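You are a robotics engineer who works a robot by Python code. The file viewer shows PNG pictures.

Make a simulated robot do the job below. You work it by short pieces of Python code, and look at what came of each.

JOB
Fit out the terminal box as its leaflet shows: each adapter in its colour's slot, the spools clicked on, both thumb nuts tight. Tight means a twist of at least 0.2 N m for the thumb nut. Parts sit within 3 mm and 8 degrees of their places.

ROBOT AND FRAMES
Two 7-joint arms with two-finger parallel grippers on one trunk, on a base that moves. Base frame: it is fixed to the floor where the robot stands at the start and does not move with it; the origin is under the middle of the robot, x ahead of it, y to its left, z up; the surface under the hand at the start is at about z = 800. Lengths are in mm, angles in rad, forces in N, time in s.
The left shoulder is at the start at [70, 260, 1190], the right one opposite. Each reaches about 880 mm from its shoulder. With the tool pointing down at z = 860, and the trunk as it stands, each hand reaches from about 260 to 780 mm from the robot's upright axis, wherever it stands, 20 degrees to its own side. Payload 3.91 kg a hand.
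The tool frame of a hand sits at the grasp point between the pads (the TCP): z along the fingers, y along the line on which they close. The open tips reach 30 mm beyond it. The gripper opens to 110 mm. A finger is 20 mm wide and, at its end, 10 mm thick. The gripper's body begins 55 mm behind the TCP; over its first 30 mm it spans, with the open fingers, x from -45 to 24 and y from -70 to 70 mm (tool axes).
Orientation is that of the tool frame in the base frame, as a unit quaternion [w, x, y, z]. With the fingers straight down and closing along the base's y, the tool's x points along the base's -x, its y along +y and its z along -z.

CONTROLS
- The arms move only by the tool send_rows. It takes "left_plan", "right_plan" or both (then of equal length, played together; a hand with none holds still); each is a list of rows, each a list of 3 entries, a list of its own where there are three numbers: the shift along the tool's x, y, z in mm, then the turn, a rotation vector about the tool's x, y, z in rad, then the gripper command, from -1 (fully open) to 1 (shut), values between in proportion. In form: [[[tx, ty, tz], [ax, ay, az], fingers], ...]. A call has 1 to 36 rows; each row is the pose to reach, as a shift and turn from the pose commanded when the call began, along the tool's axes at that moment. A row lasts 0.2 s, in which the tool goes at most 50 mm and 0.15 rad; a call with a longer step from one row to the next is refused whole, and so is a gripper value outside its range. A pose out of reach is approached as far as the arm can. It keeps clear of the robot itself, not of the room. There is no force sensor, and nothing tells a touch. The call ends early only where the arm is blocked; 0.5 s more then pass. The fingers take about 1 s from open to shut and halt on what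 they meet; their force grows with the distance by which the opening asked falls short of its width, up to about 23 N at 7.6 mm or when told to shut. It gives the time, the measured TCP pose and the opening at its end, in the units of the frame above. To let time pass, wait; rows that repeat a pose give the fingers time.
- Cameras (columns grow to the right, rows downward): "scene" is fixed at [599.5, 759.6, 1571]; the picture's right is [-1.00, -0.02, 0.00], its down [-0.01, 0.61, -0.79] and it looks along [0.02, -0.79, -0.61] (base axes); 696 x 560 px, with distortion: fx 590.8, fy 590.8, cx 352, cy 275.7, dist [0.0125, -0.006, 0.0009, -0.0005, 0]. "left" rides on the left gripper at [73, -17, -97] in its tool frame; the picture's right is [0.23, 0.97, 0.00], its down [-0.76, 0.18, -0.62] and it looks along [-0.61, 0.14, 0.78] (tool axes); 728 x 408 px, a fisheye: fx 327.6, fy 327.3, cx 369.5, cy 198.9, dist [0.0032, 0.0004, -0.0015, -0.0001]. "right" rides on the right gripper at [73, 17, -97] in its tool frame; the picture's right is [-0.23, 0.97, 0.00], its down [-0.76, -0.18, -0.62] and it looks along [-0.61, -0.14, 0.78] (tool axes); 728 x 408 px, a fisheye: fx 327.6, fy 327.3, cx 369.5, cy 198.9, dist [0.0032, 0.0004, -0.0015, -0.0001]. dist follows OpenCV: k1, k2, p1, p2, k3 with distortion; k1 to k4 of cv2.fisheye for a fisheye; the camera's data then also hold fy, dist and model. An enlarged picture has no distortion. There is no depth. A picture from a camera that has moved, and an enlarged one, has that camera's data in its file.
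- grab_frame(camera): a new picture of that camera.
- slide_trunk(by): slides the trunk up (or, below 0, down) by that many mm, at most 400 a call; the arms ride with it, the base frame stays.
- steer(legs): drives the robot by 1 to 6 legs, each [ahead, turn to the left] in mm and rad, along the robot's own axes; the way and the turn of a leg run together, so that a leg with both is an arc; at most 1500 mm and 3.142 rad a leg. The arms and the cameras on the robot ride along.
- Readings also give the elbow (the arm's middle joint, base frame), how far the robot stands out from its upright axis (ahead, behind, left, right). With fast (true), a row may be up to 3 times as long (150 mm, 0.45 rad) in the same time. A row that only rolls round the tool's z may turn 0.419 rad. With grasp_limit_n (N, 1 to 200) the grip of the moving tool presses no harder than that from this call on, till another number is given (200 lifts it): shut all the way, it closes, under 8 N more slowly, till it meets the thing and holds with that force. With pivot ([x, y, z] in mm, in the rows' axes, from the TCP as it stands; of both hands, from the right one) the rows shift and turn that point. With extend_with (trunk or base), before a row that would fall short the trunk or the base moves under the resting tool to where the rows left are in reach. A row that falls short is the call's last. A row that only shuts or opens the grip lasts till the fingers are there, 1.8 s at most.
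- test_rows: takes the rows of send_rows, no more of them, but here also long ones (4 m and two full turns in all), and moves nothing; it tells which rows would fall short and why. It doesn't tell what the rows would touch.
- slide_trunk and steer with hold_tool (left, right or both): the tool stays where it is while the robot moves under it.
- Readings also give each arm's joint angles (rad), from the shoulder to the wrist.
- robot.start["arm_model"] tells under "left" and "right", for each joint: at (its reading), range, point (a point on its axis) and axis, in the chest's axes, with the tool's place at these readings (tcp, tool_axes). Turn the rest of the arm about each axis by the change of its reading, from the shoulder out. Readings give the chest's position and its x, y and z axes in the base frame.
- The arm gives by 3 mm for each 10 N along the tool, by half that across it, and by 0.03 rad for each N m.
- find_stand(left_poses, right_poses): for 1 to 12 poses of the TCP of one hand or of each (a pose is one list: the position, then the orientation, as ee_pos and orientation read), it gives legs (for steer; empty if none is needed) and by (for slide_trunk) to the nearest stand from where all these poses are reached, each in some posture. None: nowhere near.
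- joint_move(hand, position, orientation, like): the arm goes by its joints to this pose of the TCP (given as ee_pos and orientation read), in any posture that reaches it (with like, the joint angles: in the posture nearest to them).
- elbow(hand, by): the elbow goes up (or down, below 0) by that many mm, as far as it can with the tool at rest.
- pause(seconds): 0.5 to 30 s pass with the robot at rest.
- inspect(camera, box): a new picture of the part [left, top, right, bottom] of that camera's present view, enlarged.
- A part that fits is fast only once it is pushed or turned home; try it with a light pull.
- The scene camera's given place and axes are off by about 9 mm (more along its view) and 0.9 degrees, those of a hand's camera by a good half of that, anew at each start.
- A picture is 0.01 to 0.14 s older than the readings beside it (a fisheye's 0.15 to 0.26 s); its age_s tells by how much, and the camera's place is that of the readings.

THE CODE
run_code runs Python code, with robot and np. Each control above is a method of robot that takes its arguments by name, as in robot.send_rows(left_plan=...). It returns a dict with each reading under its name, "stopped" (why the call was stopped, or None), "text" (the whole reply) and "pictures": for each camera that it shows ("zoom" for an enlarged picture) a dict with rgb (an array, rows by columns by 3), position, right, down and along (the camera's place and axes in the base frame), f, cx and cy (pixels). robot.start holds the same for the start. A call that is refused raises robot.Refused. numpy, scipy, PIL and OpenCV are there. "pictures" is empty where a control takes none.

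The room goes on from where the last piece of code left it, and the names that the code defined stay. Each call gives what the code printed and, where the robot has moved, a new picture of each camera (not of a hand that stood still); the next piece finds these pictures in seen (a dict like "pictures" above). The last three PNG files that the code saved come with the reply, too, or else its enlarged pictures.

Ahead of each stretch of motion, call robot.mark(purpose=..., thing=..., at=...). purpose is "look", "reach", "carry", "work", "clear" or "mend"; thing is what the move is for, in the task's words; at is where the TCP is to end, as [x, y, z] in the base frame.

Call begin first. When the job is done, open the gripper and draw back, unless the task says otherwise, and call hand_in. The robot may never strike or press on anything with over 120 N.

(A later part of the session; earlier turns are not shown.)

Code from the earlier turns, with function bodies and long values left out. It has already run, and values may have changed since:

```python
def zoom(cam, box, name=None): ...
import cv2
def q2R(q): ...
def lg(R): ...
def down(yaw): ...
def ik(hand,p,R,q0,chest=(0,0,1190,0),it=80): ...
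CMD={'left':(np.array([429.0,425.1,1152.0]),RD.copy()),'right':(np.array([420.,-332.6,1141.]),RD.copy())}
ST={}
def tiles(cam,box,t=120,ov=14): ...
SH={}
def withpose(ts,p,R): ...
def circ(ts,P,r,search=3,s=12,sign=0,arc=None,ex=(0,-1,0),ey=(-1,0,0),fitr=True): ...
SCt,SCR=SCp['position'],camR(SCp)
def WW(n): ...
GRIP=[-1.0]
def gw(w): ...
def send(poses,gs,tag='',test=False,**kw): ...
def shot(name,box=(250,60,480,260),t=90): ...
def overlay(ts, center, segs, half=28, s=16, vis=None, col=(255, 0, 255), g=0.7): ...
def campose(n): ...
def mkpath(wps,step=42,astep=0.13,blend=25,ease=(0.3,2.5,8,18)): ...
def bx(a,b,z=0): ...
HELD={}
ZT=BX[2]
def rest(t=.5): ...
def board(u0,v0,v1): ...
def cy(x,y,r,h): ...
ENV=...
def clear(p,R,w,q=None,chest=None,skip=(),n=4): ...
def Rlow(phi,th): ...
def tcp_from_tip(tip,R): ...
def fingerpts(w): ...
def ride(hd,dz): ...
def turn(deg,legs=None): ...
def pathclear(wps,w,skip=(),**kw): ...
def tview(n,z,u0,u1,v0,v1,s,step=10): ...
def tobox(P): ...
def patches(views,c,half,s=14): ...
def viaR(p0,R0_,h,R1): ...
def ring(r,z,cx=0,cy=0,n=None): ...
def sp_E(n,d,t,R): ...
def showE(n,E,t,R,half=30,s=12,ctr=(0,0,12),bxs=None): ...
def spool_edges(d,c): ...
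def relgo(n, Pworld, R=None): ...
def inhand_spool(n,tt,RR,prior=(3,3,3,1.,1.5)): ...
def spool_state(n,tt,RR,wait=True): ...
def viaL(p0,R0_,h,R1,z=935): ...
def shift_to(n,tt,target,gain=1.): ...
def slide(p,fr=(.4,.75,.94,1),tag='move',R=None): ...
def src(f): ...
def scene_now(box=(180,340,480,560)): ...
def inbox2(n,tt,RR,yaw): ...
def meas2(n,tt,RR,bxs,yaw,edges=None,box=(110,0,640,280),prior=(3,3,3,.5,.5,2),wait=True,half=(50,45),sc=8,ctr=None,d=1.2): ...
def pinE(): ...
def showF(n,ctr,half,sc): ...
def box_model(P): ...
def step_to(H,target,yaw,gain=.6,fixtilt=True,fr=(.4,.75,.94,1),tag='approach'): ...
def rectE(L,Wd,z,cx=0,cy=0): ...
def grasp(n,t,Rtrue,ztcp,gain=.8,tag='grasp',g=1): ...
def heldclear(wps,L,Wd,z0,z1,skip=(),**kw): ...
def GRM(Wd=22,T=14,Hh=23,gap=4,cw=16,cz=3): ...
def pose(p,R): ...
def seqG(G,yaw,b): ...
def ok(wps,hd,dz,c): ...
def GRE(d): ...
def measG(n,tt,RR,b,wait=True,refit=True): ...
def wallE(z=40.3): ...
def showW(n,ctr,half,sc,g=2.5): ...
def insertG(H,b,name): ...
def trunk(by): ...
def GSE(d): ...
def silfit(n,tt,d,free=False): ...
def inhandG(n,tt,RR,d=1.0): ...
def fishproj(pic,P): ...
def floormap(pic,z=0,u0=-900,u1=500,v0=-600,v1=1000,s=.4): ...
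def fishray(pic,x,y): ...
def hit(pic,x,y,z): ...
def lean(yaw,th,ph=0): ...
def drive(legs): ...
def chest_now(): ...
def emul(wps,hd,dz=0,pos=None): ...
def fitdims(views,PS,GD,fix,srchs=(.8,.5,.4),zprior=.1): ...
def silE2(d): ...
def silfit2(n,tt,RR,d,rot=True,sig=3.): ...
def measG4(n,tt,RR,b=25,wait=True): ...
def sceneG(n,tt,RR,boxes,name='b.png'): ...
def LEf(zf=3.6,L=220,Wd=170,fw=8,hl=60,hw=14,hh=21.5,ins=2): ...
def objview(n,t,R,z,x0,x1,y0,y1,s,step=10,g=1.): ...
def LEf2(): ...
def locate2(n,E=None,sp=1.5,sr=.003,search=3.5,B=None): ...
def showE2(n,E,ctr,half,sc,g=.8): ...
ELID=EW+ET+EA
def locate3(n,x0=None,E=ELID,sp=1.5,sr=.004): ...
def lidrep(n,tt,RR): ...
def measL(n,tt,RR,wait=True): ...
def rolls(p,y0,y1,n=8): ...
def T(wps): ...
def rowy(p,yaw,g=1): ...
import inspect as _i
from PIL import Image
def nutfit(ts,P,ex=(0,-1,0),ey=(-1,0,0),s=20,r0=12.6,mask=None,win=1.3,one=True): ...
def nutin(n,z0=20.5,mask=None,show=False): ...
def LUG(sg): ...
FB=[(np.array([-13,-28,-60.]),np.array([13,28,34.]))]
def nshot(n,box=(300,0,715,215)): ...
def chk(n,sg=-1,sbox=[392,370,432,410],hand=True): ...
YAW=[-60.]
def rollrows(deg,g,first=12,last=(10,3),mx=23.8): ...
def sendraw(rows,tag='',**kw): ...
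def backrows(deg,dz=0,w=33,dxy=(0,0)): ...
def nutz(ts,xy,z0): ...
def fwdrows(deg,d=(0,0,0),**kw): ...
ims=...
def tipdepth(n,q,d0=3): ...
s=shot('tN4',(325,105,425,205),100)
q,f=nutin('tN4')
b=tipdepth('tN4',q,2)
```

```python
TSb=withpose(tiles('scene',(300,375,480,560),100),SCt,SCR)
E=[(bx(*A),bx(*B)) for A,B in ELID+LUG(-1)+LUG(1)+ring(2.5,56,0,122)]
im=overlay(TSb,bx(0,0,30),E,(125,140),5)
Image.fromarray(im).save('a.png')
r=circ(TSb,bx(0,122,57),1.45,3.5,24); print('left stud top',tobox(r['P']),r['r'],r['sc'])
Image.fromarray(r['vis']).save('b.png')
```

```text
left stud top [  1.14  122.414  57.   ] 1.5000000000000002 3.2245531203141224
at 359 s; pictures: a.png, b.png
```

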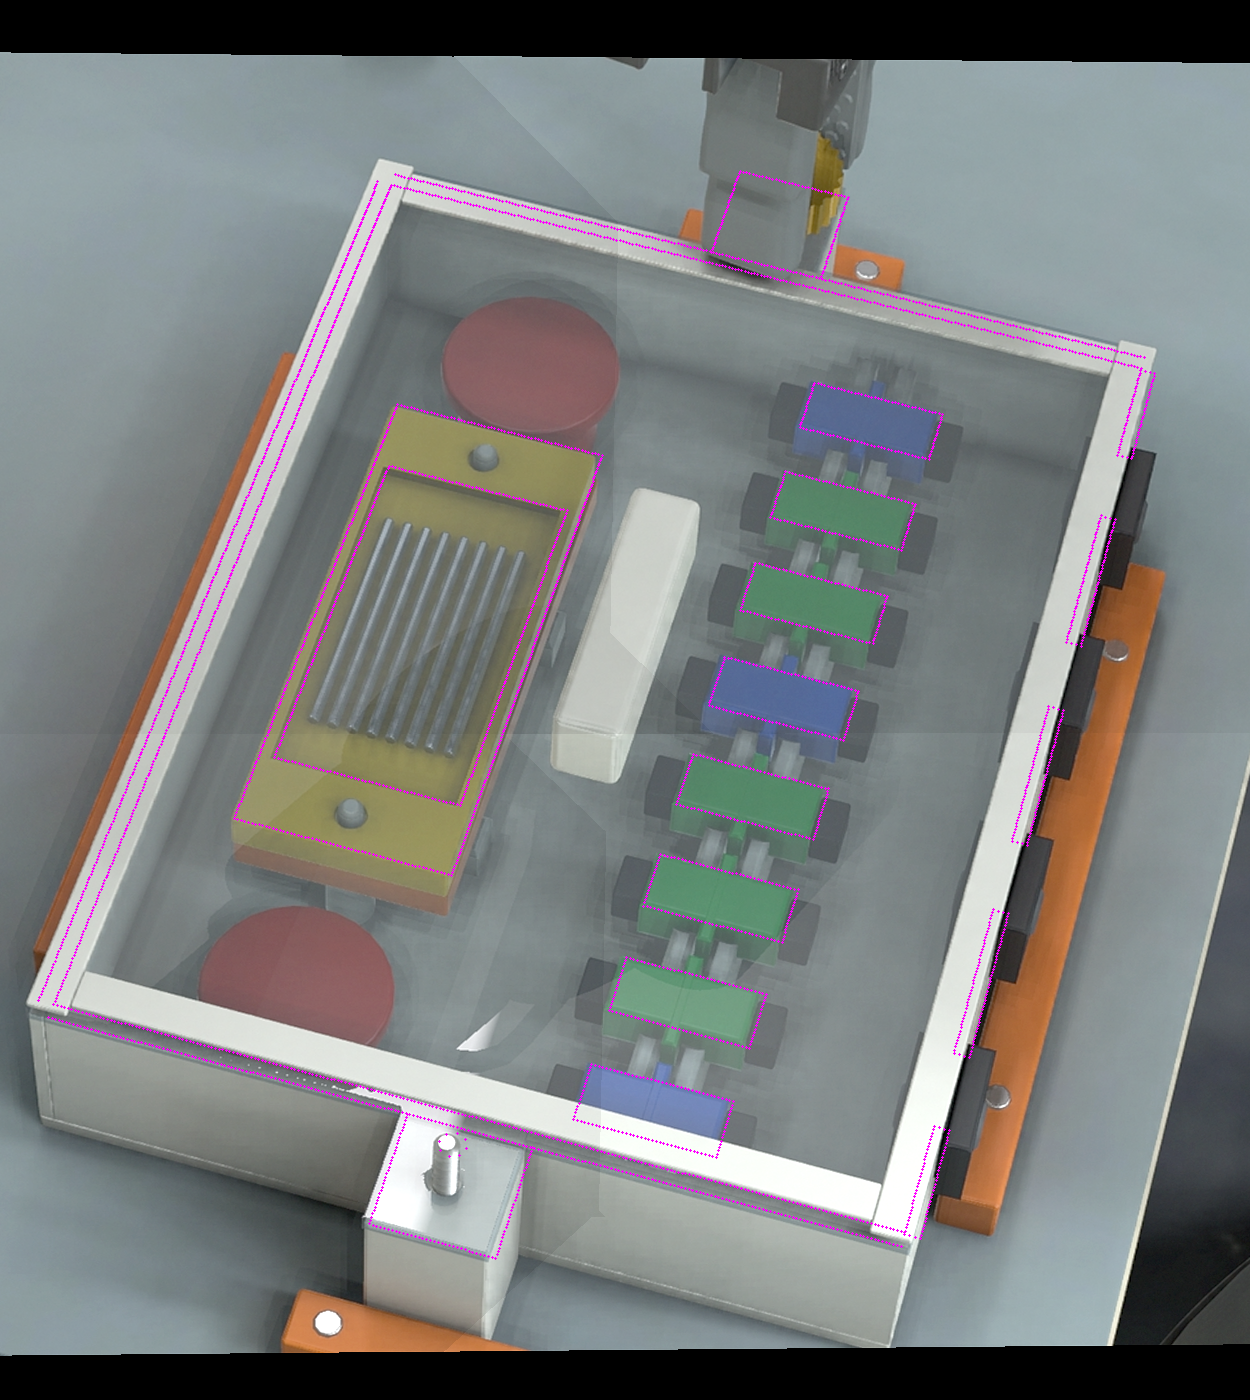

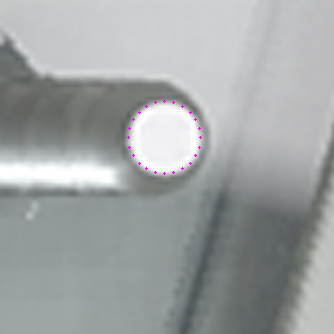

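```python
raw=robot.grab_frame(camera='left')['pictures']['left']
print({k:raw[k] for k in raw if k!='rgb'})
def rays(raw,pts):
    K=np.array([[327.6,0,369.5],[0,327.3,198.9],[0,0,1]]); D=np.array([.0032,.0004,-.0015,-.0001])
    u=cv2.fisheye.undistortPoints(pts.reshape(-1,1,2).astype(np.float64),K,D).reshape(-1,2); v=np.c_[u,np.ones(len(u))]; return v/np.linalg.norm(v,axis=1)[:,None]
def relrot(a,b,mask):
    ga=cv2.cvtColor(a,cv2.COLOR_RGB2GRAY); gb=cv2.cvtColor(b,cv2.COLOR_RGB2GRAY)
    p=cv2.goodFeaturesToTrack(ga,150,.02,5,mask=mask); p2,st,_=cv2.calcOpticalFlowPyrLK(ga,gb,p,None,winSize=(15,15),maxLevel=2); ok=st[:,0]>0
    return p[ok,0],p2[ok,0]
m=np.zeros((408,728),np.uint8); m[20:330,15:85]=1; m[60:100,325:355]=1; m[215:238,230:270]=1; m[240:380,660:715]=1
for n in ('tN1','tN2','tN4'):
    p,p2=relrot(SH['tN3']['raw']['rgb'],SH[n]['raw']['rgb'],m); d=p2-p
    print(n,'left',np.median(d[p[:,0]<100],0),'mid',np.median(d[(p[:,0]>100)&(p[:,0]<400)],0),'right',np.median(d[p[:,0]>600],0), 'read',SH[n]['p0']-SH['tN3']['p0'],1e3*lg(SH['tN3']['R0'].T@SH[n]['R0']))
p,p2=relrot(SH['tN4']['raw']['rgb'],raw['rgb'],m); d=p2-p; print('now vs tN4',np.median(d[p[:,0]<100],0),np.median(d[p[:,0]>600],0))
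Image.fromarray(np.vstack([SH['tN3']['raw']['rgb'],SH['tN4']['raw']['rgb'],raw['rgb']])).save('a.png')
```

```text
{'position': array([449.9, 142.9, 979.4]), 'right': array([0.19 , 0.982, 0.003]), 'down': array([ 0.767, -0.15 ,  0.624]), 'along': array([ 0.613, -0.116, -0.782]), 'f': 327.6, 'cx': 369.5, 'cy': 198.9, 'fy': 327.3, 'dist': array([ 0.003,  0.   , -0.002, -0.   ]), 'model': 'fisheye', 'age_s': 0.207}
tN1 left [ -6.822 -10.035] mid [ 1.982 -1.951] right [-3.966  9.471] read [-0.359 -0.033  1.101] [ -0.91   -1.234 -41.811]
tN2 left [-1.176 -1.209] mid [-0.802 -1.633] right [-2.193  4.955] read [ 0.971  0.052 -0.199] [ 2.282 -0.557 -5.796]
tN4 left [-7.538 -7.104] mid [-0.422  0.125] right [-4.181  9.652] read [ 0.026  0.476 -1.906] [-3.716  1.03   0.252]
now vs tN4 [0.002 0.003] [-0.023  0.041]
at 359 s; pictures: a.png
```

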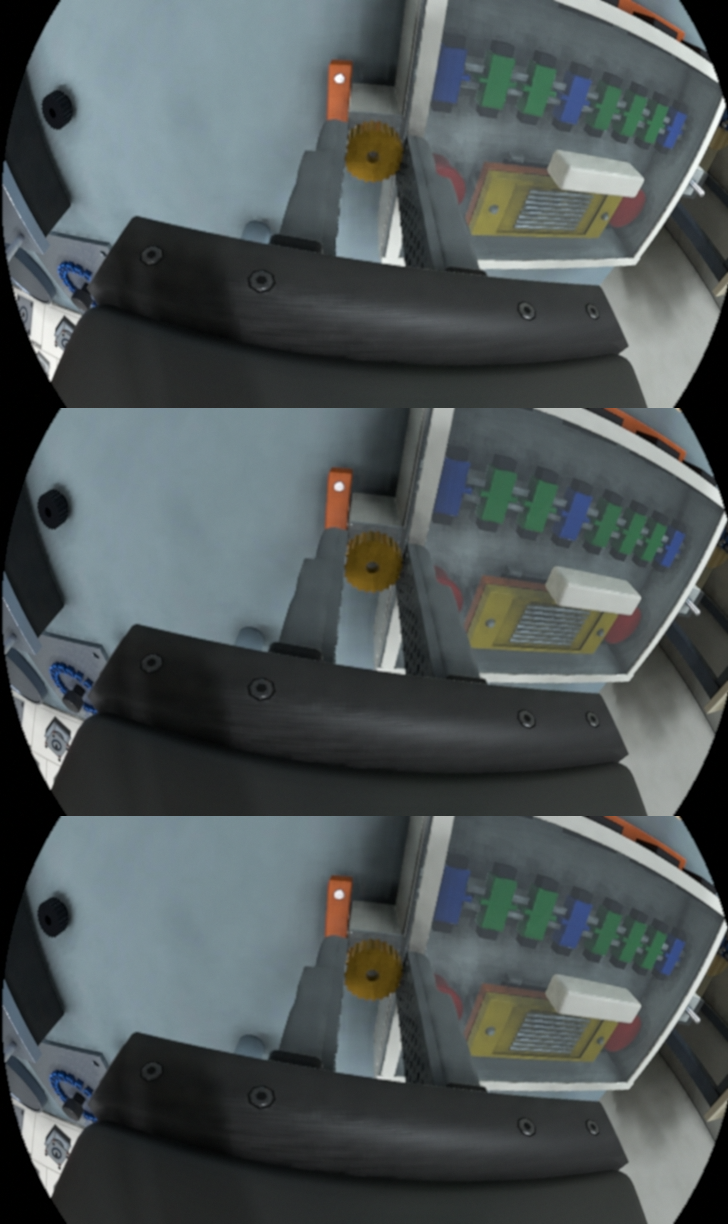

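```python
robot.mark(purpose='work',thing='thumb nut',at=[float(a) for a in bx(0,-122,78.5)])
sendraw(backrows(328,dz=.5),'swing back')
q,f=chk('tN4b'); print(nutz(SH['tN4b']['sc'],(.95,-122.58),59.1))
b=tipdepth('tN4b',q,2); print('stud tip below nut top',round(b[1],2),b[2],round(b[3]['sc'],2))
```

```text
swing back t 363.3 cmd [520.536 126.988 878.222] yaw -56.0 err [3.264 0.712 2.378] [0. 0. 4.] w 32.9 q [0.887, 1.061, -1.85, 2.255, -0.998, -0.791, 2.834] chest 1376.7
nut top in tool [ 0.808  1.15  20.199] r 12.497 amp 0.5 phase -3.52 n 393
tN4b reading: nut top [   0.192 -121.496   58.111] true-cmd [3.129 0.958 2.531] scene nut [   0.854 -122.702   58.111] 1.62
(array([   0.83 , -122.599,   58.225]), np.float64(1.63))
stud tip below nut top 2.1 [0. 0. 0.] 3.14
at 363 s; pictures: scene, left, a.png
```

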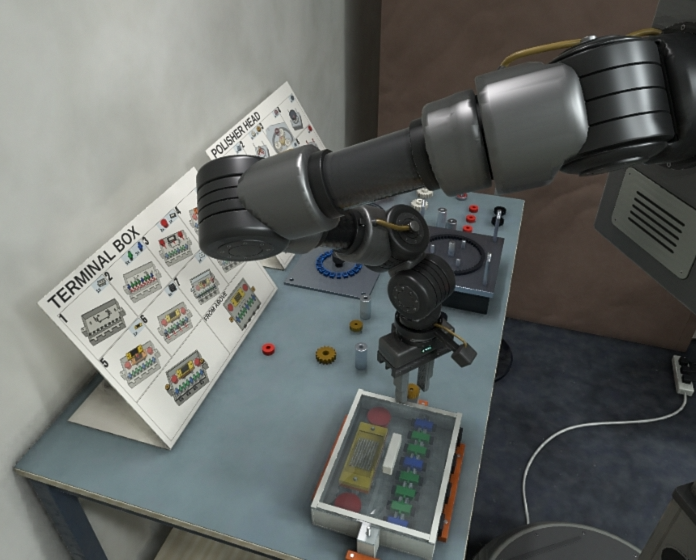

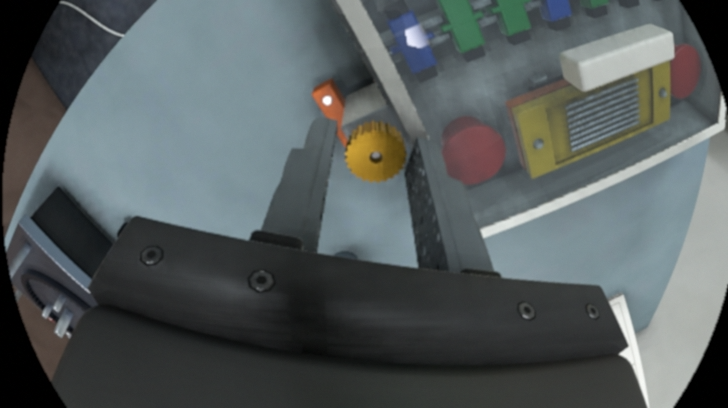

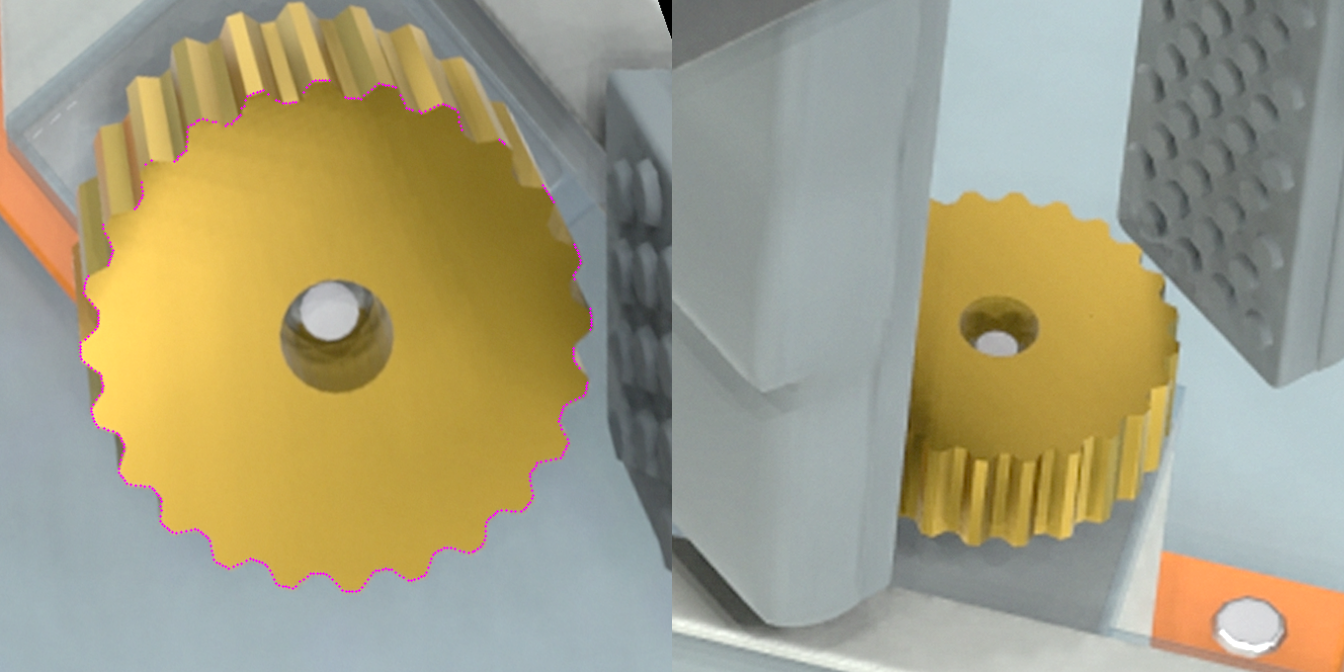

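```python
robot.mark(purpose='work',thing='thumb nut',at=[float(a) for a in bx(0,-122,78)])
sendraw(fwdrows(328,(0,.4,-.5)),'stroke 5')
s=shot('tN5',(325,105,425,205),100); q,f=nutin('tN5'); print(tobox(s['p']+s['R']@q))
b=tipdepth('tN5',q,2); print('stud tip below nut top',round(b[1],2),b[2],round(b[3]['sc'],2))
Image.fromarray(f['vis']).save('a.png')
```

```text
stroke 5 t 367.7 cmd [520.536 127.388 877.722] yaw -384.0 err [3.264 1.312 2.578] [-3. -3.  8.] w 23.8 q [0.97, 1.047, -1.984, 2.255, -0.92, -0.798, -2.887] chest 1377.6
nut top in tool [ 1.285 -0.151 18.998] r 12.498 amp 0.49 phase 3.55 n 351
[  -1.447 -121.992   58.733]
stud tip below nut top 1.8 [ 0.   -0.04  0.  ] 2.62
at 368 s; pictures: scene, left, a.png
```

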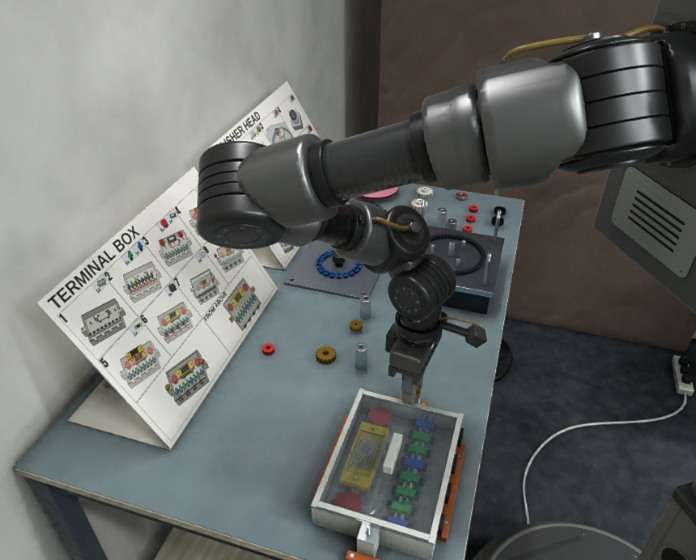

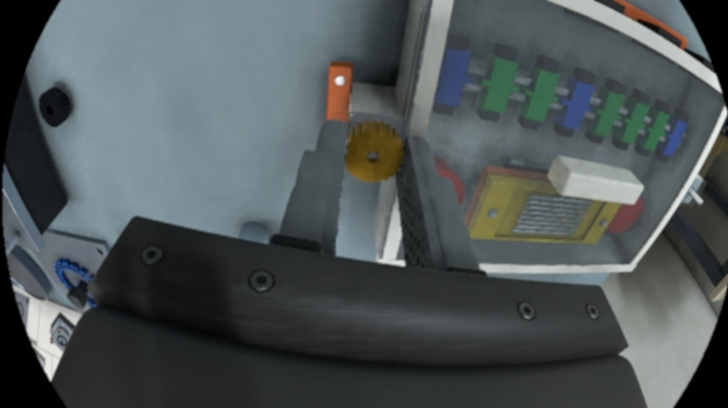

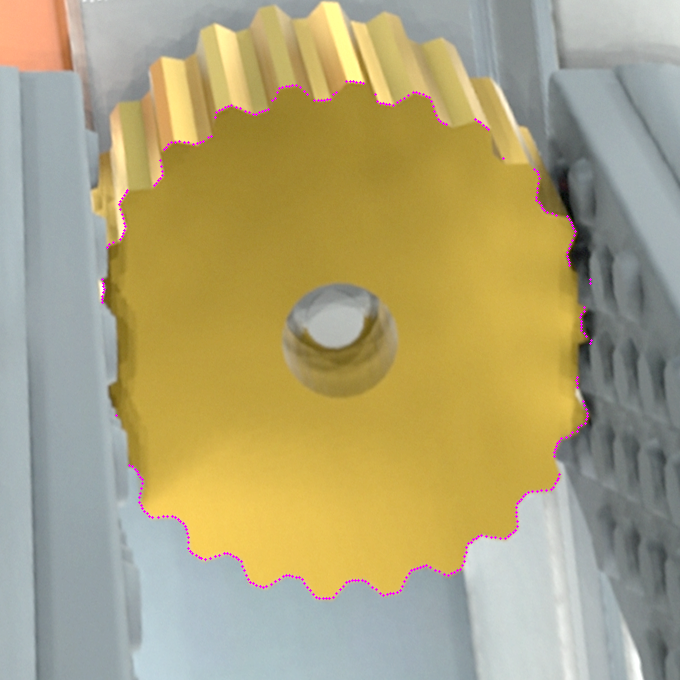

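```python
rest()
def yerr(): return 1e3*lg(q2R(ST['left_orientation'])@CMD['left'][1].T)
sa=shot('tN5h',(325,105,425,205),100); qa,fa=nutin('tN5h'); print('held',yerr(),ST['left_joint angles'],ST['left_width'])
TSa=withpose([zoom('scene',[350,508,390,548])],SCt,SCR); print('left stud',tobox(circ(TSa,bx(0,122,57),1.45,3.5,24)['P']))
robot.mark(purpose='clear',thing='thumb nut',at=[float(a) for a in bx(0,-122,78)])
sendraw([[[0.,0.,0.],[0.,0.,0.],gw(36)]],'open'); rest()
sb=shot('tN5o',(325,105,425,205),100); qb,fb=nutin('tN5o'); print('open',yerr(),ST['left_joint angles'])
TSa=withpose([zoom('scene',[350,508,390,548])],SCt,SCR); print('left stud',tobox(circ(TSa,bx(0,122,57),1.45,3.5,24)['P']))
p,p2=relrot(sa['raw']['rgb'],sb['raw']['rgb'],m); d=p2-p
print('left',np.median(d[p[:,0]<100],0),'mid',np.median(d[(p[:,0]>100)&(p[:,0]<400)],0),'right',np.median(d[p[:,0]>600],0))
b=tipdepth('tN5o',qb,2); print('stud tip below nut top',round(b[1],2),b[2],round(b[3]['sc'],2))
Image.fromarray(np.hstack([fa['vis'],fb['vis']])).save('a.png')
```

```text
nut top in tool [ 1.221 -0.162 18.983] r 12.497 amp 0.5 phase 3.11 n 338
held [-2.787 -3.496  6.049] [0.97, 1.045, -1.984, 2.255, -0.92, -0.798, -2.887] 23.8
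left stud [  1.53  122.285  57.   ]
open t 369.1 cmd [520.536 127.388 877.722] yaw -384.0 err [3.364 1.712 2.378] [-1. -4. -2.] w 35.6 q [0.97, 1.045, -1.984, 2.253, -0.922, -0.796, -2.894] chest 1376.3
nut top in tool [ 1.261 -0.268 18.857] r 12.496 amp 0.5 phase 2.59 n 359
open [-0.832 -3.912 -2.19 ] [0.97, 1.045, -1.984, 2.253, -0.922, -0.796, -2.894]
left stud [  1.53  122.285  57.   ]
left [1.612 2.156] mid [-0.761  0.17 ] right [ 0.017 -0.071]
stud tip below nut top 1.8 [0. 0. 0.] 2.63
at 370 s; pictures: scene, left, a.png
```

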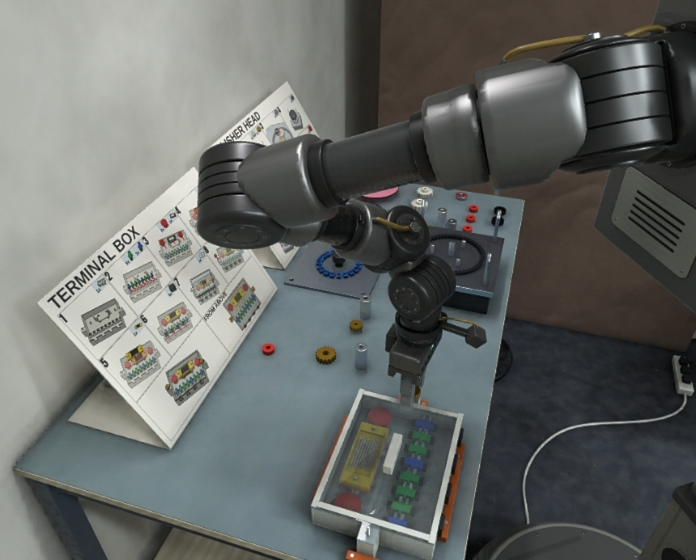

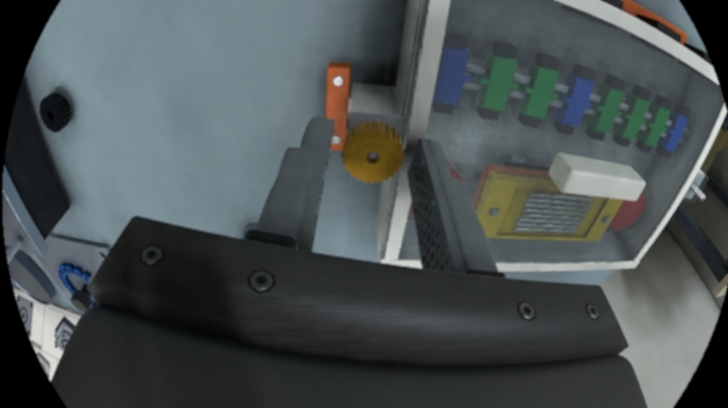

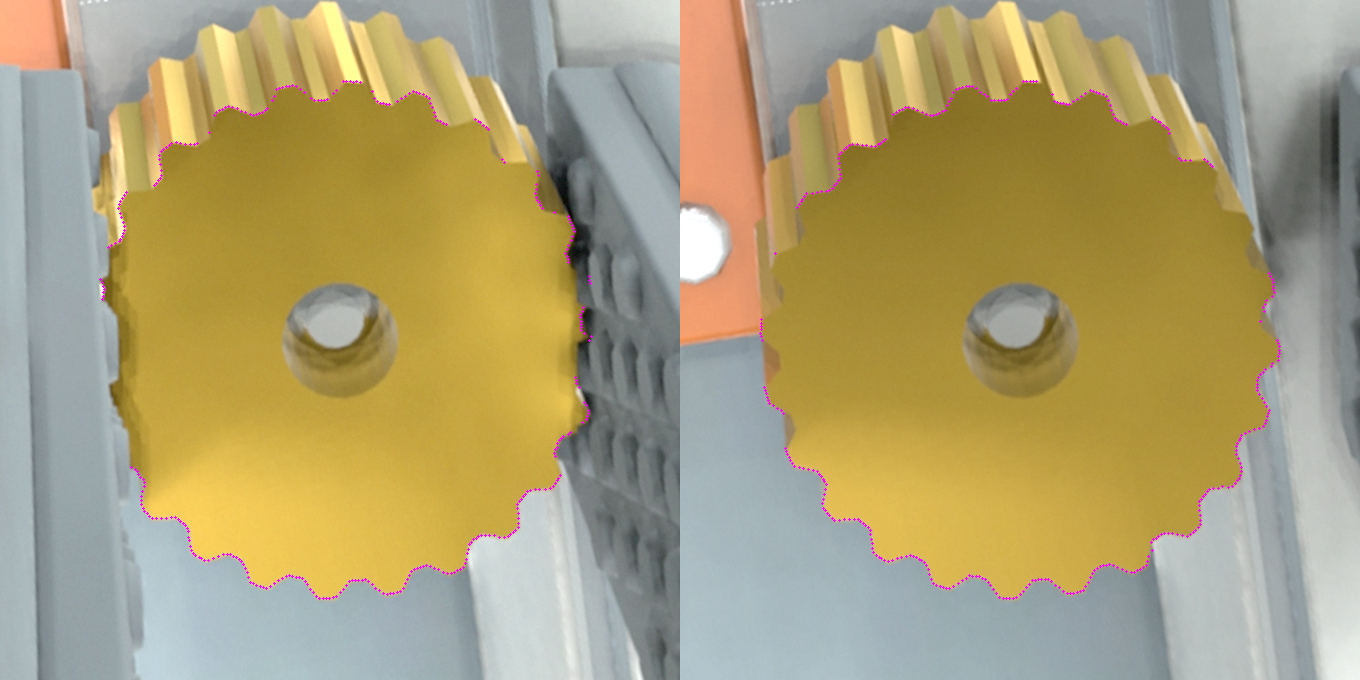

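```python
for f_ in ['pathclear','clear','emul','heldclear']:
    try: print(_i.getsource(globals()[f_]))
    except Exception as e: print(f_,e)
print(type(ENV), len(ENV)); 
try: print(ENV.keys())
except: print(np.array(ENV).shape)
def ypath(wps,step=42,astep=.3,blend=25,ease=(0.3,2.5,8,18)):
    # wps: (p,yaw) with unwrapped yaw
    ps=mkpath([(p,down(y)) for p,y in wps],step,astep,blend,ease); ys=[YAW[0]]+[y for p,y in wps]
    assert max(np.abs(np.diff(ys)))<179
    return [(p[0],float(np.interp(p[2],np.arange(len(ys)),ys)),p[2]) for p in ps]
def yrows(ps,g=None,gfrom=0):
    p0,R0_=CMD['left']
    return [[[float(a) for a in R0_.T@(p-p0)],[0.,0.,float(np.radians(YAW[0]-y))],float(GRIP[0] if (g is None or k<gfrom) else g)] for p,y,k in ps]
p0=CMD['left'][0]; N2=np.array([618.3,-74.0,ZT]); off=np.array([2.3,2.2,2.4])
for yw in (-150,-270,-297):
    h2=N2+[0,0,51]-off
    wps=[(p0+[0,0,40],-384),(np.r_[(p0+.5*(h2-p0))[:2],928],(-384+yw)/2),(np.r_[h2[:2],915],yw),(h2,yw)]
    ps=ypath(wps); rows=yrows(ps,gw(40),1)
    print(yw,len(rows),robot.test_rows(left_plan=rows)['text'])
Image.fromarray(seen['scene']['rgb'][230:420,230:460]).resize((920,760)).save('a.png')
```

```text
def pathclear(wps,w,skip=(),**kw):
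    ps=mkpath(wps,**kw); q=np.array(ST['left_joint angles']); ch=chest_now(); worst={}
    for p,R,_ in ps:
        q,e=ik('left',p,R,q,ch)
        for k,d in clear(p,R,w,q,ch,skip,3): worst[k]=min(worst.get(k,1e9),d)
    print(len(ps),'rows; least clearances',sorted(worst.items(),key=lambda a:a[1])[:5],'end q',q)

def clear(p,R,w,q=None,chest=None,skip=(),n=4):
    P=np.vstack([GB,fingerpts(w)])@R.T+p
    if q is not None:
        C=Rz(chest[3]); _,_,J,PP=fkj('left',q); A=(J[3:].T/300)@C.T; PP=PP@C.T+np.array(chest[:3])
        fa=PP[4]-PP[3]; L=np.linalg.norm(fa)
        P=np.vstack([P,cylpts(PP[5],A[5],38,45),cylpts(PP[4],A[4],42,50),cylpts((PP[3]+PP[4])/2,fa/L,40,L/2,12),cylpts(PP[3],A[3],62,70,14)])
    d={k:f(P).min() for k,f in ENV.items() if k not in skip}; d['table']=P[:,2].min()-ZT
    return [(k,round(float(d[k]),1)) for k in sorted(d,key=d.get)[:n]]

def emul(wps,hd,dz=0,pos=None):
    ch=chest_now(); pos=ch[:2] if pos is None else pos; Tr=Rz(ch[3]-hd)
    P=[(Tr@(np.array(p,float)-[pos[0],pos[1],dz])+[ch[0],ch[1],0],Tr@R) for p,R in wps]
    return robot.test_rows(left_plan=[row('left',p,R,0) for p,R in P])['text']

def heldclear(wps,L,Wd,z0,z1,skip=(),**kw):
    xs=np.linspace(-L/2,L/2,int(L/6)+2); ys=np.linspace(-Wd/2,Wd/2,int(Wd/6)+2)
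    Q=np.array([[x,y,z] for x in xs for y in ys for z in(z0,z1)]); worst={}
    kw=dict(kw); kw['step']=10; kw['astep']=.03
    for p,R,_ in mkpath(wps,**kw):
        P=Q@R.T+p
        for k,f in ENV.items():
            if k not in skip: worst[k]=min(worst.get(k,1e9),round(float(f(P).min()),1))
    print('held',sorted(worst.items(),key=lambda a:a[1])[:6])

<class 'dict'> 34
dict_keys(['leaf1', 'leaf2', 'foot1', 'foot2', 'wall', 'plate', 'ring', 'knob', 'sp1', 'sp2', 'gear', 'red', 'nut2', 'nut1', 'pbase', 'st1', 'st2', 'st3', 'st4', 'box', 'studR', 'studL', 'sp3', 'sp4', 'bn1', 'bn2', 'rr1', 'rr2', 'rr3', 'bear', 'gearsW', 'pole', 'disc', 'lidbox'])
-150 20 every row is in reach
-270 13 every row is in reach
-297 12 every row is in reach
at 370 s; pictures: scene, a.png
```

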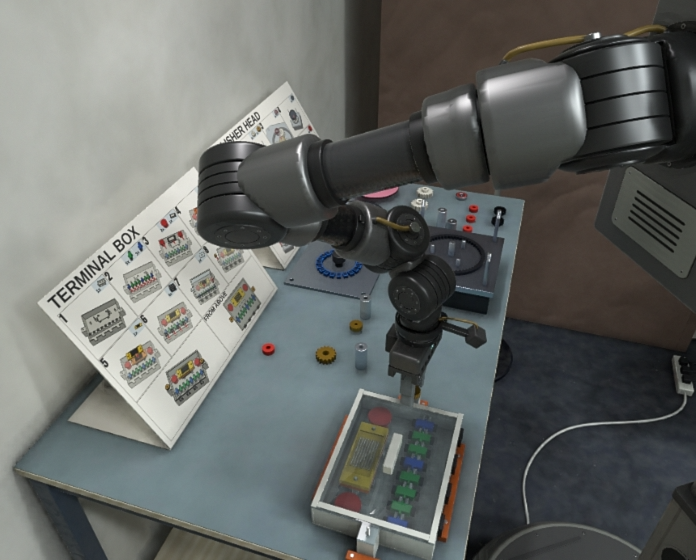

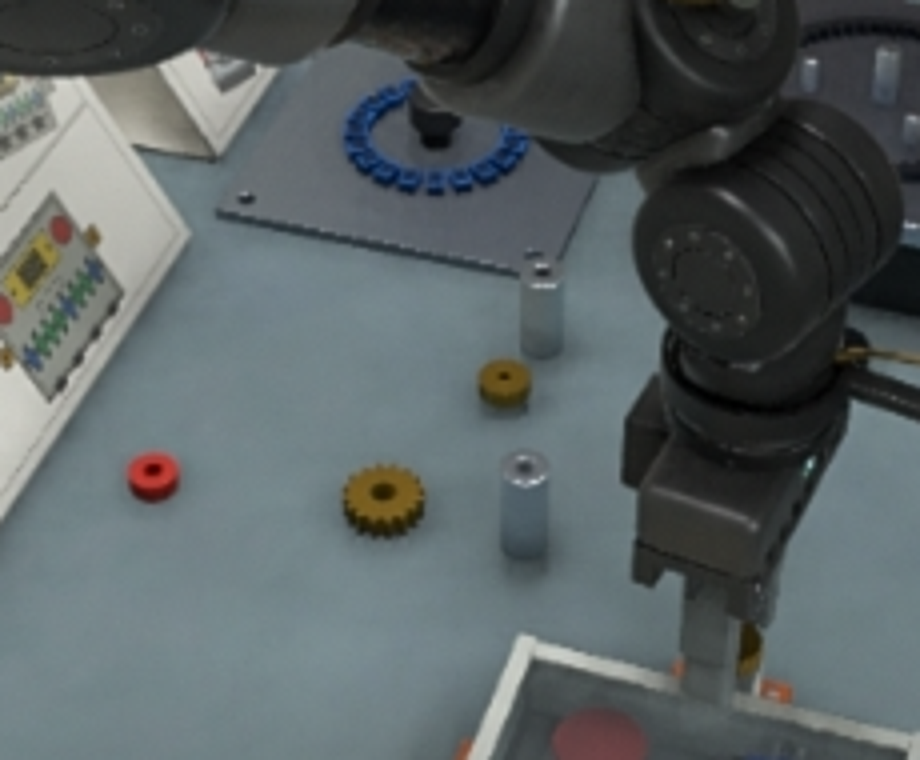

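```python
def yclear(ps,w,skip=(),q0=None):
    q=np.array(ST['left_joint angles']) if q0 is None else q0; ch=chest_now(); worst={}
    for p,y,_ in ps:
        q,e=ik('left',p+off,down(y),q,ch)
        for k,d in clear(p+off,down(y),w,q,ch,skip,4): worst[k]=min(worst.get(k,1e9),d)
    print(len(ps),'rows; least clearances',sorted(worst.items(),key=lambda a:a[1])[:6],'end q',q); return q
for yw in (-135,-150,-270,-297):
    h2=N2+[0,0,51]-off
    wps=[(p0+[0,0,40],-384),(np.r_[(p0+.5*(h2-p0))[:2],928],(-384+yw)/2),(np.r_[h2[:2],915],yw),(h2,yw),(h2-[0,0,18],yw)]
    ps=ypath(wps,step=15,astep=.1); print(yw); yclear(ps[2:],40,('nut1','nut2','studR','lidbox','box'))
Image.fromarray(seen['scene']['rgb'][230:420,230:460]).save('a.png')
```

```text
-135
52 rows; least clearances [('table', 3.0), ('sp2', 19.1), ('sp1', 43.3), ('plate', 60.6), ('gear', 69.7), ('studL', 203.8)] end q [ 1.04   0.806 -1.722  1.493 -0.996 -0.316  1.075]
-150
50 rows; least clearances [('table', 3.0), ('sp2', 13.6), ('sp1', 43.1), ('gear', 55.3), ('studL', 203.9)] end q [ 1.046  0.806 -1.732  1.494 -0.991 -0.313  0.816]
-270
29 rows; least clearances [('table', 3.0), ('sp2', 16.6), ('sp1', 48.2), ('gear', 51.3), ('plate', 68.7), ('studL', 205.7)] end q [ 1.09   0.799 -1.815  1.501 -0.951 -0.288 -1.25 ]
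-297
24 rows; least clearances [('table', 3.0), ('sp2', 26.1), ('st2', 45.8), ('sp1', 46.1), ('gear', 91.9), ('studL', 205.9)] end q [ 1.101  0.796 -1.834  1.503 -0.942 -0.283 -1.715]
at 370 s; pictures: a.png
```

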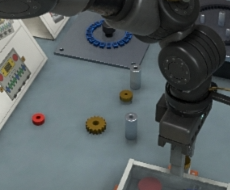

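```python
yw=-270; h2=N2+[0,0,51]-off
wps=[(p0+[0,0,35],-384),(np.r_[(p0+.5*(h2-p0))[:2],926],-325),(np.r_[h2[:2],912],yw-5),(h2,yw)]
ps=ypath(wps,astep=.14); rows=yrows(ps,gw(40),1); yclear(ps[1:],40,('nut1','nut2','studR','lidbox','box'))
print([ (np.round(p),round(y)) for p,y,_ in ps[:5]])
robot.mark(purpose='reach',thing='thumb nut',at=[float(a) for a in N2+[0,0,33.5]])
sendraw(rows,'to nut2'); rest()
s=shot('sN2',(320,85,425,190),105)
f=nutfit(WW('sN2'),N2+[0,0,13.5],win=2.2); f=nutfit(WW('sN2'),f['P']); print({k:v for k,v in f.items() if k!='vis'})
print(s['p'],s['p']-s['cmd'][0])
Image.fromarray(f['vis']).save('a.png')
```

```text
19 rows; least clearances [('sp2', 16.6), ('table', 21.0), ('sp1', 46.0), ('gear', 52.0), ('plate', 69.7), ('st2', 86.8)] end q [ 1.116  0.822 -1.796  1.553 -0.997 -0.295 -1.222]
[(array([521., 127., 897.]), -384), (array([526., 116., 912.]), -379), (array([531., 105., 916.]), -371), (array([538.,  91., 917.]), -363), (array([544.,  78., 919.]), -355)]
to nut2 t 374.0 cmd [616.    -76.2   851.045] yaw -270.0 err [2.6   2.5   1.955] [ 0. -6. -3.] w 39.9 q [1.107, 0.817, -1.785, 1.546, -1.004, -0.302, -1.227] chest 1378.2
{'P': array([618.629, -76.186, 815.945]), 'r': np.float64(12.514590914606455), 'amp': np.float64(0.5061416879050589), 'ph': np.float64(-4.870464641948207), 'n': 470}
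[618.405 -73.918 853.726] [2.405 2.282 2.681]
at 374 s; pictures: scene, left, a.png
```

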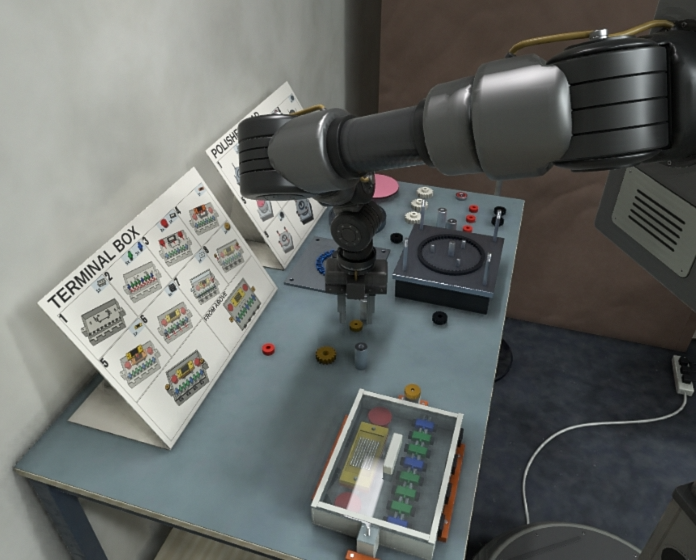

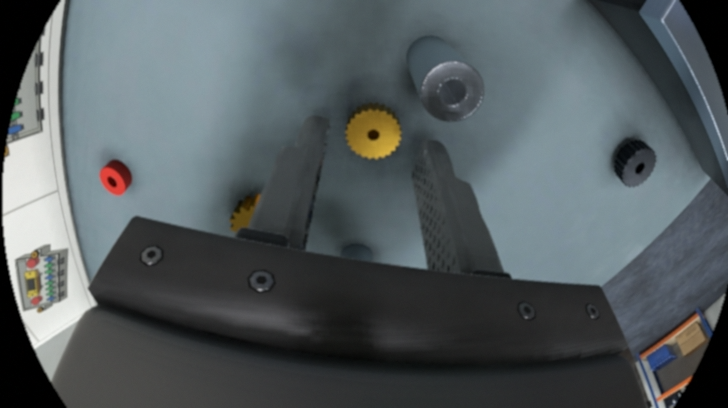

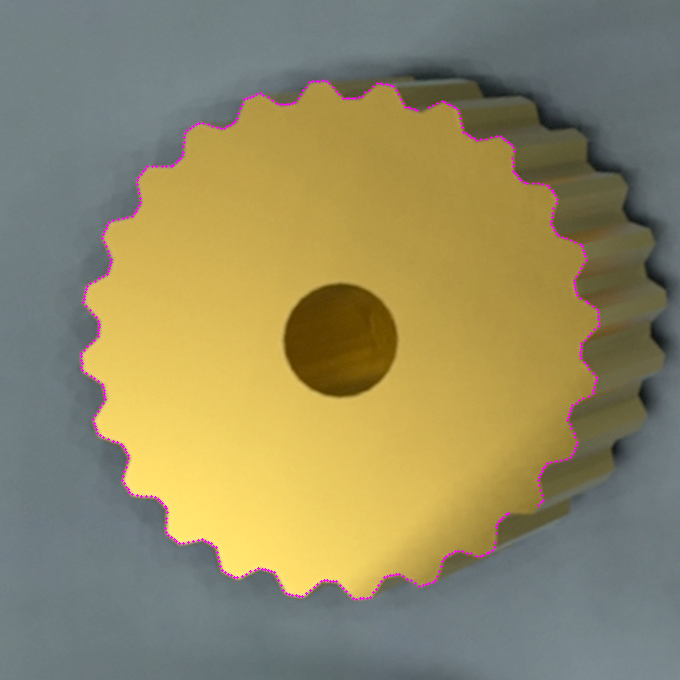

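```python
N2=np.array([618.63,-76.1,ZT])
pg,Rg=relgo('sN2',N2+[0,0,33.7]); p0,R0_=CMD['left']; print('shift',pg-p0)
pg[:2]=p0[:2]+(pg[:2]-p0[:2])*.9
robot.mark(purpose='reach',thing='thumb nut',at=[float(a) for a in N2+[0,0,33.7]])
ps=[(np.r_[pg[:2],p0[2]+f*(pg[2]-p0[2])],Rg) for f in (.4,.8,.97,1)]+[(pg,Rg)]
send(ps,[GRIP[0]]*4+[1],'grasp nut2')
s=shot('gN2',(325,105,425,205),100); q,f=nutin('gN2')
print(s['p'],s['p']-s['cmd'][0])
TSl=withpose([zoom('scene',[350,508,390,548])],SCt,SCR); stL=circ(TSl,bx(0,122,57),1.45,3.5,24); print('left stud',tobox(stL['P']),stL['P'])
Image.fromarray(f['vis']).save('a.png')
```

```text
shift [  0.225  -2.182 -17.581]
grasp nut2 t 376.1 cmd [616.202 -78.164 833.463] err [1.898 1.564 1.637] [ 1. -4.  6.] w 22.4 q [1.077, 0.792, -1.789, 1.485, -0.965, -0.295, -1.255] chest 1378.2
nut top in tool [ 0.128 -0.07  20.458] r 12.502 amp 0.5 phase 3.26 n 271
[618.4   -75.642 835.806] [2.198 2.522 2.343]
left stud [  1.53  122.285  57.   ] [591.495 363.588 859.445]
at 376 s; pictures: scene, left, a.png
```

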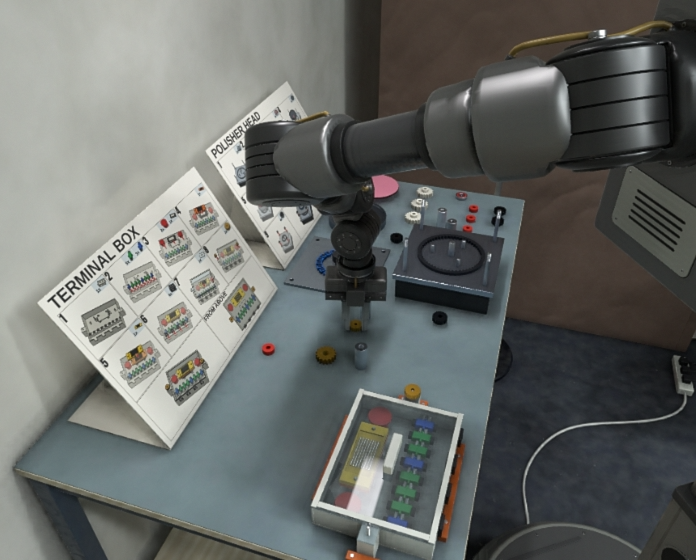

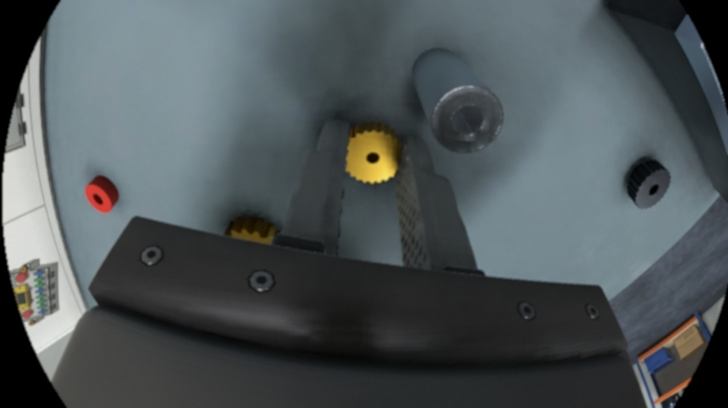

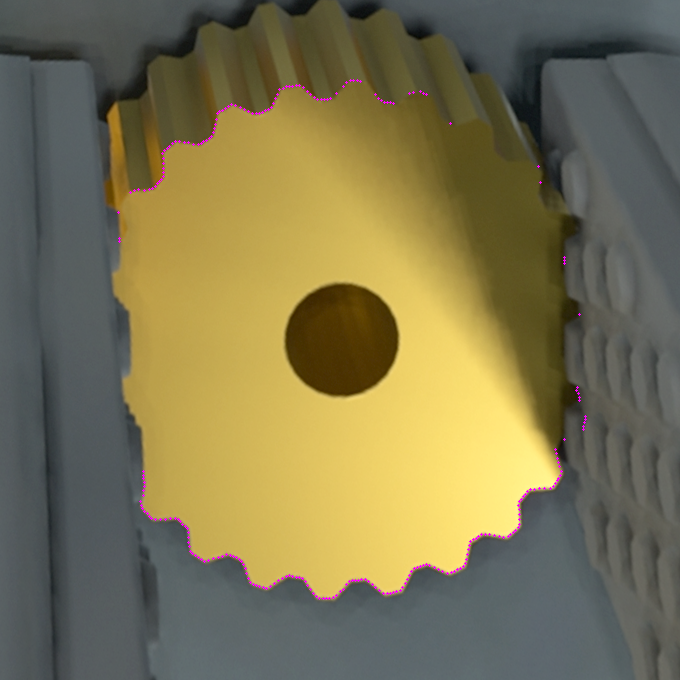

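```python
tN=q.copy(); p0=CMD['left'][0]; Y1=14
tgt=bx(.7,122.5,78+13.7)-down(Y1)@tN-off
wps=[(p0+[0,0,62],-270),(np.array([628,20,922.]),-195),(np.array([622,190,925.]),-80),(tgt+[0,-25,8],0),(tgt,Y1)]
ps=ypath(wps,astep=.3); rows=yrows(ps); print(len(rows),robot.test_rows(left_plan=rows,fast=True)['text'] if False else robot.test_rows(left_plan=rows)['text'])
qe=yclear(ypath(wps,step=15,astep=.1)[1:],26,('nut1','nut2','lidbox'))
for p,y,_ in ps: print(np.round(p),round(y))
lo=tgt-[0,0,33]
qq=yclear([(lo,y,0) for y in np.arange(Y1,Y1-330,-10)],34,('nut1','nut2','lidbox','box','studL'),qe)
r2=rows+[[[float(a) for a in CMD['left'][1].T@(lo-p0)],[0,0,float(np.radians(YAW[0]-y))],1] for y in (Y1,Y1-110,Y1-220,Y1-328)]
print(robot.test_rows(left_plan=r2)['text'])
Image.fromarray(TSl[0]['rgb']).save('a.png')
```

```text
22 every row is in reach
56 rows; least clearances [('sp2', 14.6), ('studL', 24.2), ('table', 25.0), ('sp1', 38.5), ('box', 41.2), ('gear', 56.8)] end q [ 0.428  1.643 -2.177  2.252  0.216 -0.603  2.889]
[616. -78. 852.] -270
[617. -73. 891.] -269
[619. -55. 902.] -252
[622. -32. 908.] -235
[624. -10. 914.] -218
[627.  12. 919.] -201
[627.  36. 922.] -184
[627.  61. 923.] -167
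[626.  86. 923.] -150
[625. 111. 924.] -133
[624. 136. 924.] -116
[623. 161. 924.] -99
[621. 187. 925.] -83
[616. 216. 924.] -66
[609. 248. 923.] -49
[602. 279. 922.] -32
[595. 310. 921.] -15
[589. 341. 918.] 2
[589. 354. 915.] 10
[589. 360. 913.] 13
[589. 362. 912.] 14
[589. 362. 912.] 14
33 rows; least clearances [('table', 49.2), ('studR', 165.7), ('sp1', 251.5), ('gear', 287.5), ('leaf1', 288.2), ('wall', 316.3)] end q [ 0.444  1.542 -2.226  2.161  0.257 -0.601 -2.661]
every row is in reach
at 376 s; pictures: scene, a.png
```

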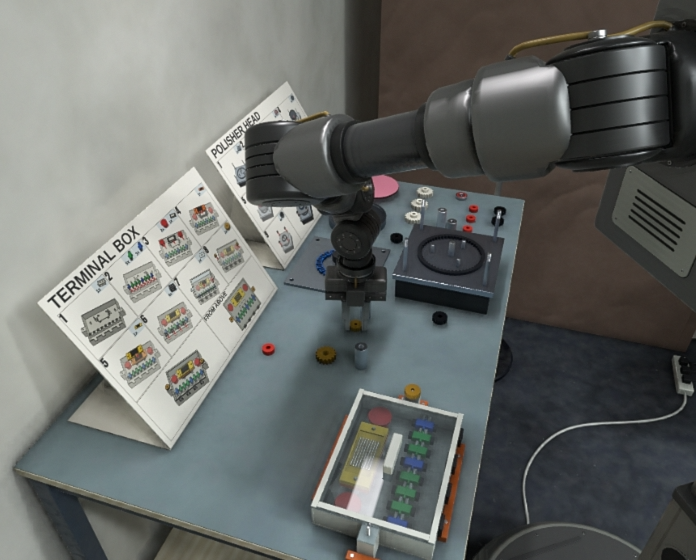

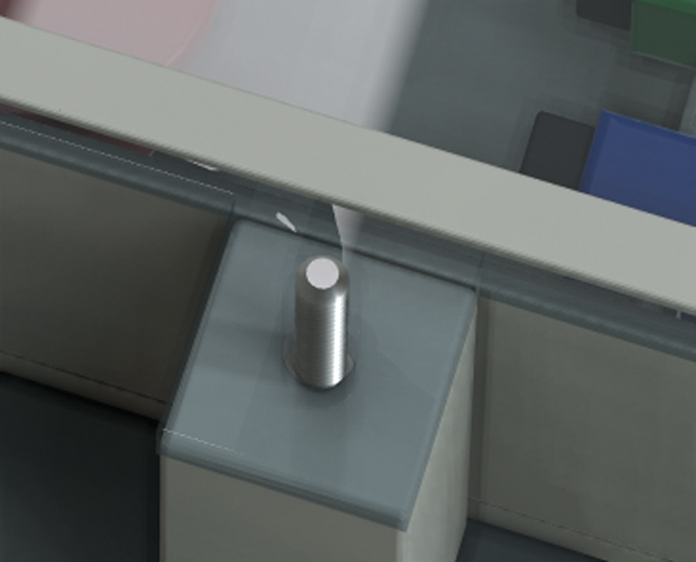

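```python
robot.mark(purpose='carry',thing='thumb nut',at=[float(a) for a in bx(.7,122.5,91)])
sendraw(rows,'to stud L',fast=True); rest()
s=shot('qN1',(200,0,480,215),90); s['tiles'].append(zoom('left',[325,105,425,205])); HELD['qN1']=FB
q,f=nutin('qN1'); c=s['p']+s['R']@q; print('reading nut top',tobox(c),s['p']-s['cmd'][0])
a=showE2('qN1',LUG(1)+ring(2.5,56,0,122)+ring(1.5,57,0,122)+ring(2.5,41,0,122),(0,122,48),(22,22),18)
s['sc']=withpose(tiles('scene',(340,470,400,556),60),SCt,SCR)
segs=[(bx(*A),bx(*B)) for A,B in LUG(1)+ring(1.5,57,0,122)+ring(2.5,41,0,122)]+[(c+A,c+B) for A,B in ring(13,0)+ring(13,-8)+ring(2.8,0)]
b=overlay(s['sc'],bx(0,122,68),segs,(33,33),12)
Image.fromarray(np.hstack([a,b])).save('a.png')
```

```text
to stud L t 380.8 cmd [588.561 361.919 912.202] yaw 14.0 err [2.339 1.981 2.598] [ 2. -2.  0.] w 22.4 q [0.353, 1.648, -2.103, 2.262, 0.216, -0.609, 2.89] chest 1375.1
nut top in tool [ 0.136 -0.094 20.541] r 12.498 amp 0.5 phase 3.21 n 268
reading nut top [  0.287 122.888  92.486] [1.98  2.622 3.269]
at 381 s; pictures: scene, left, a.png
```

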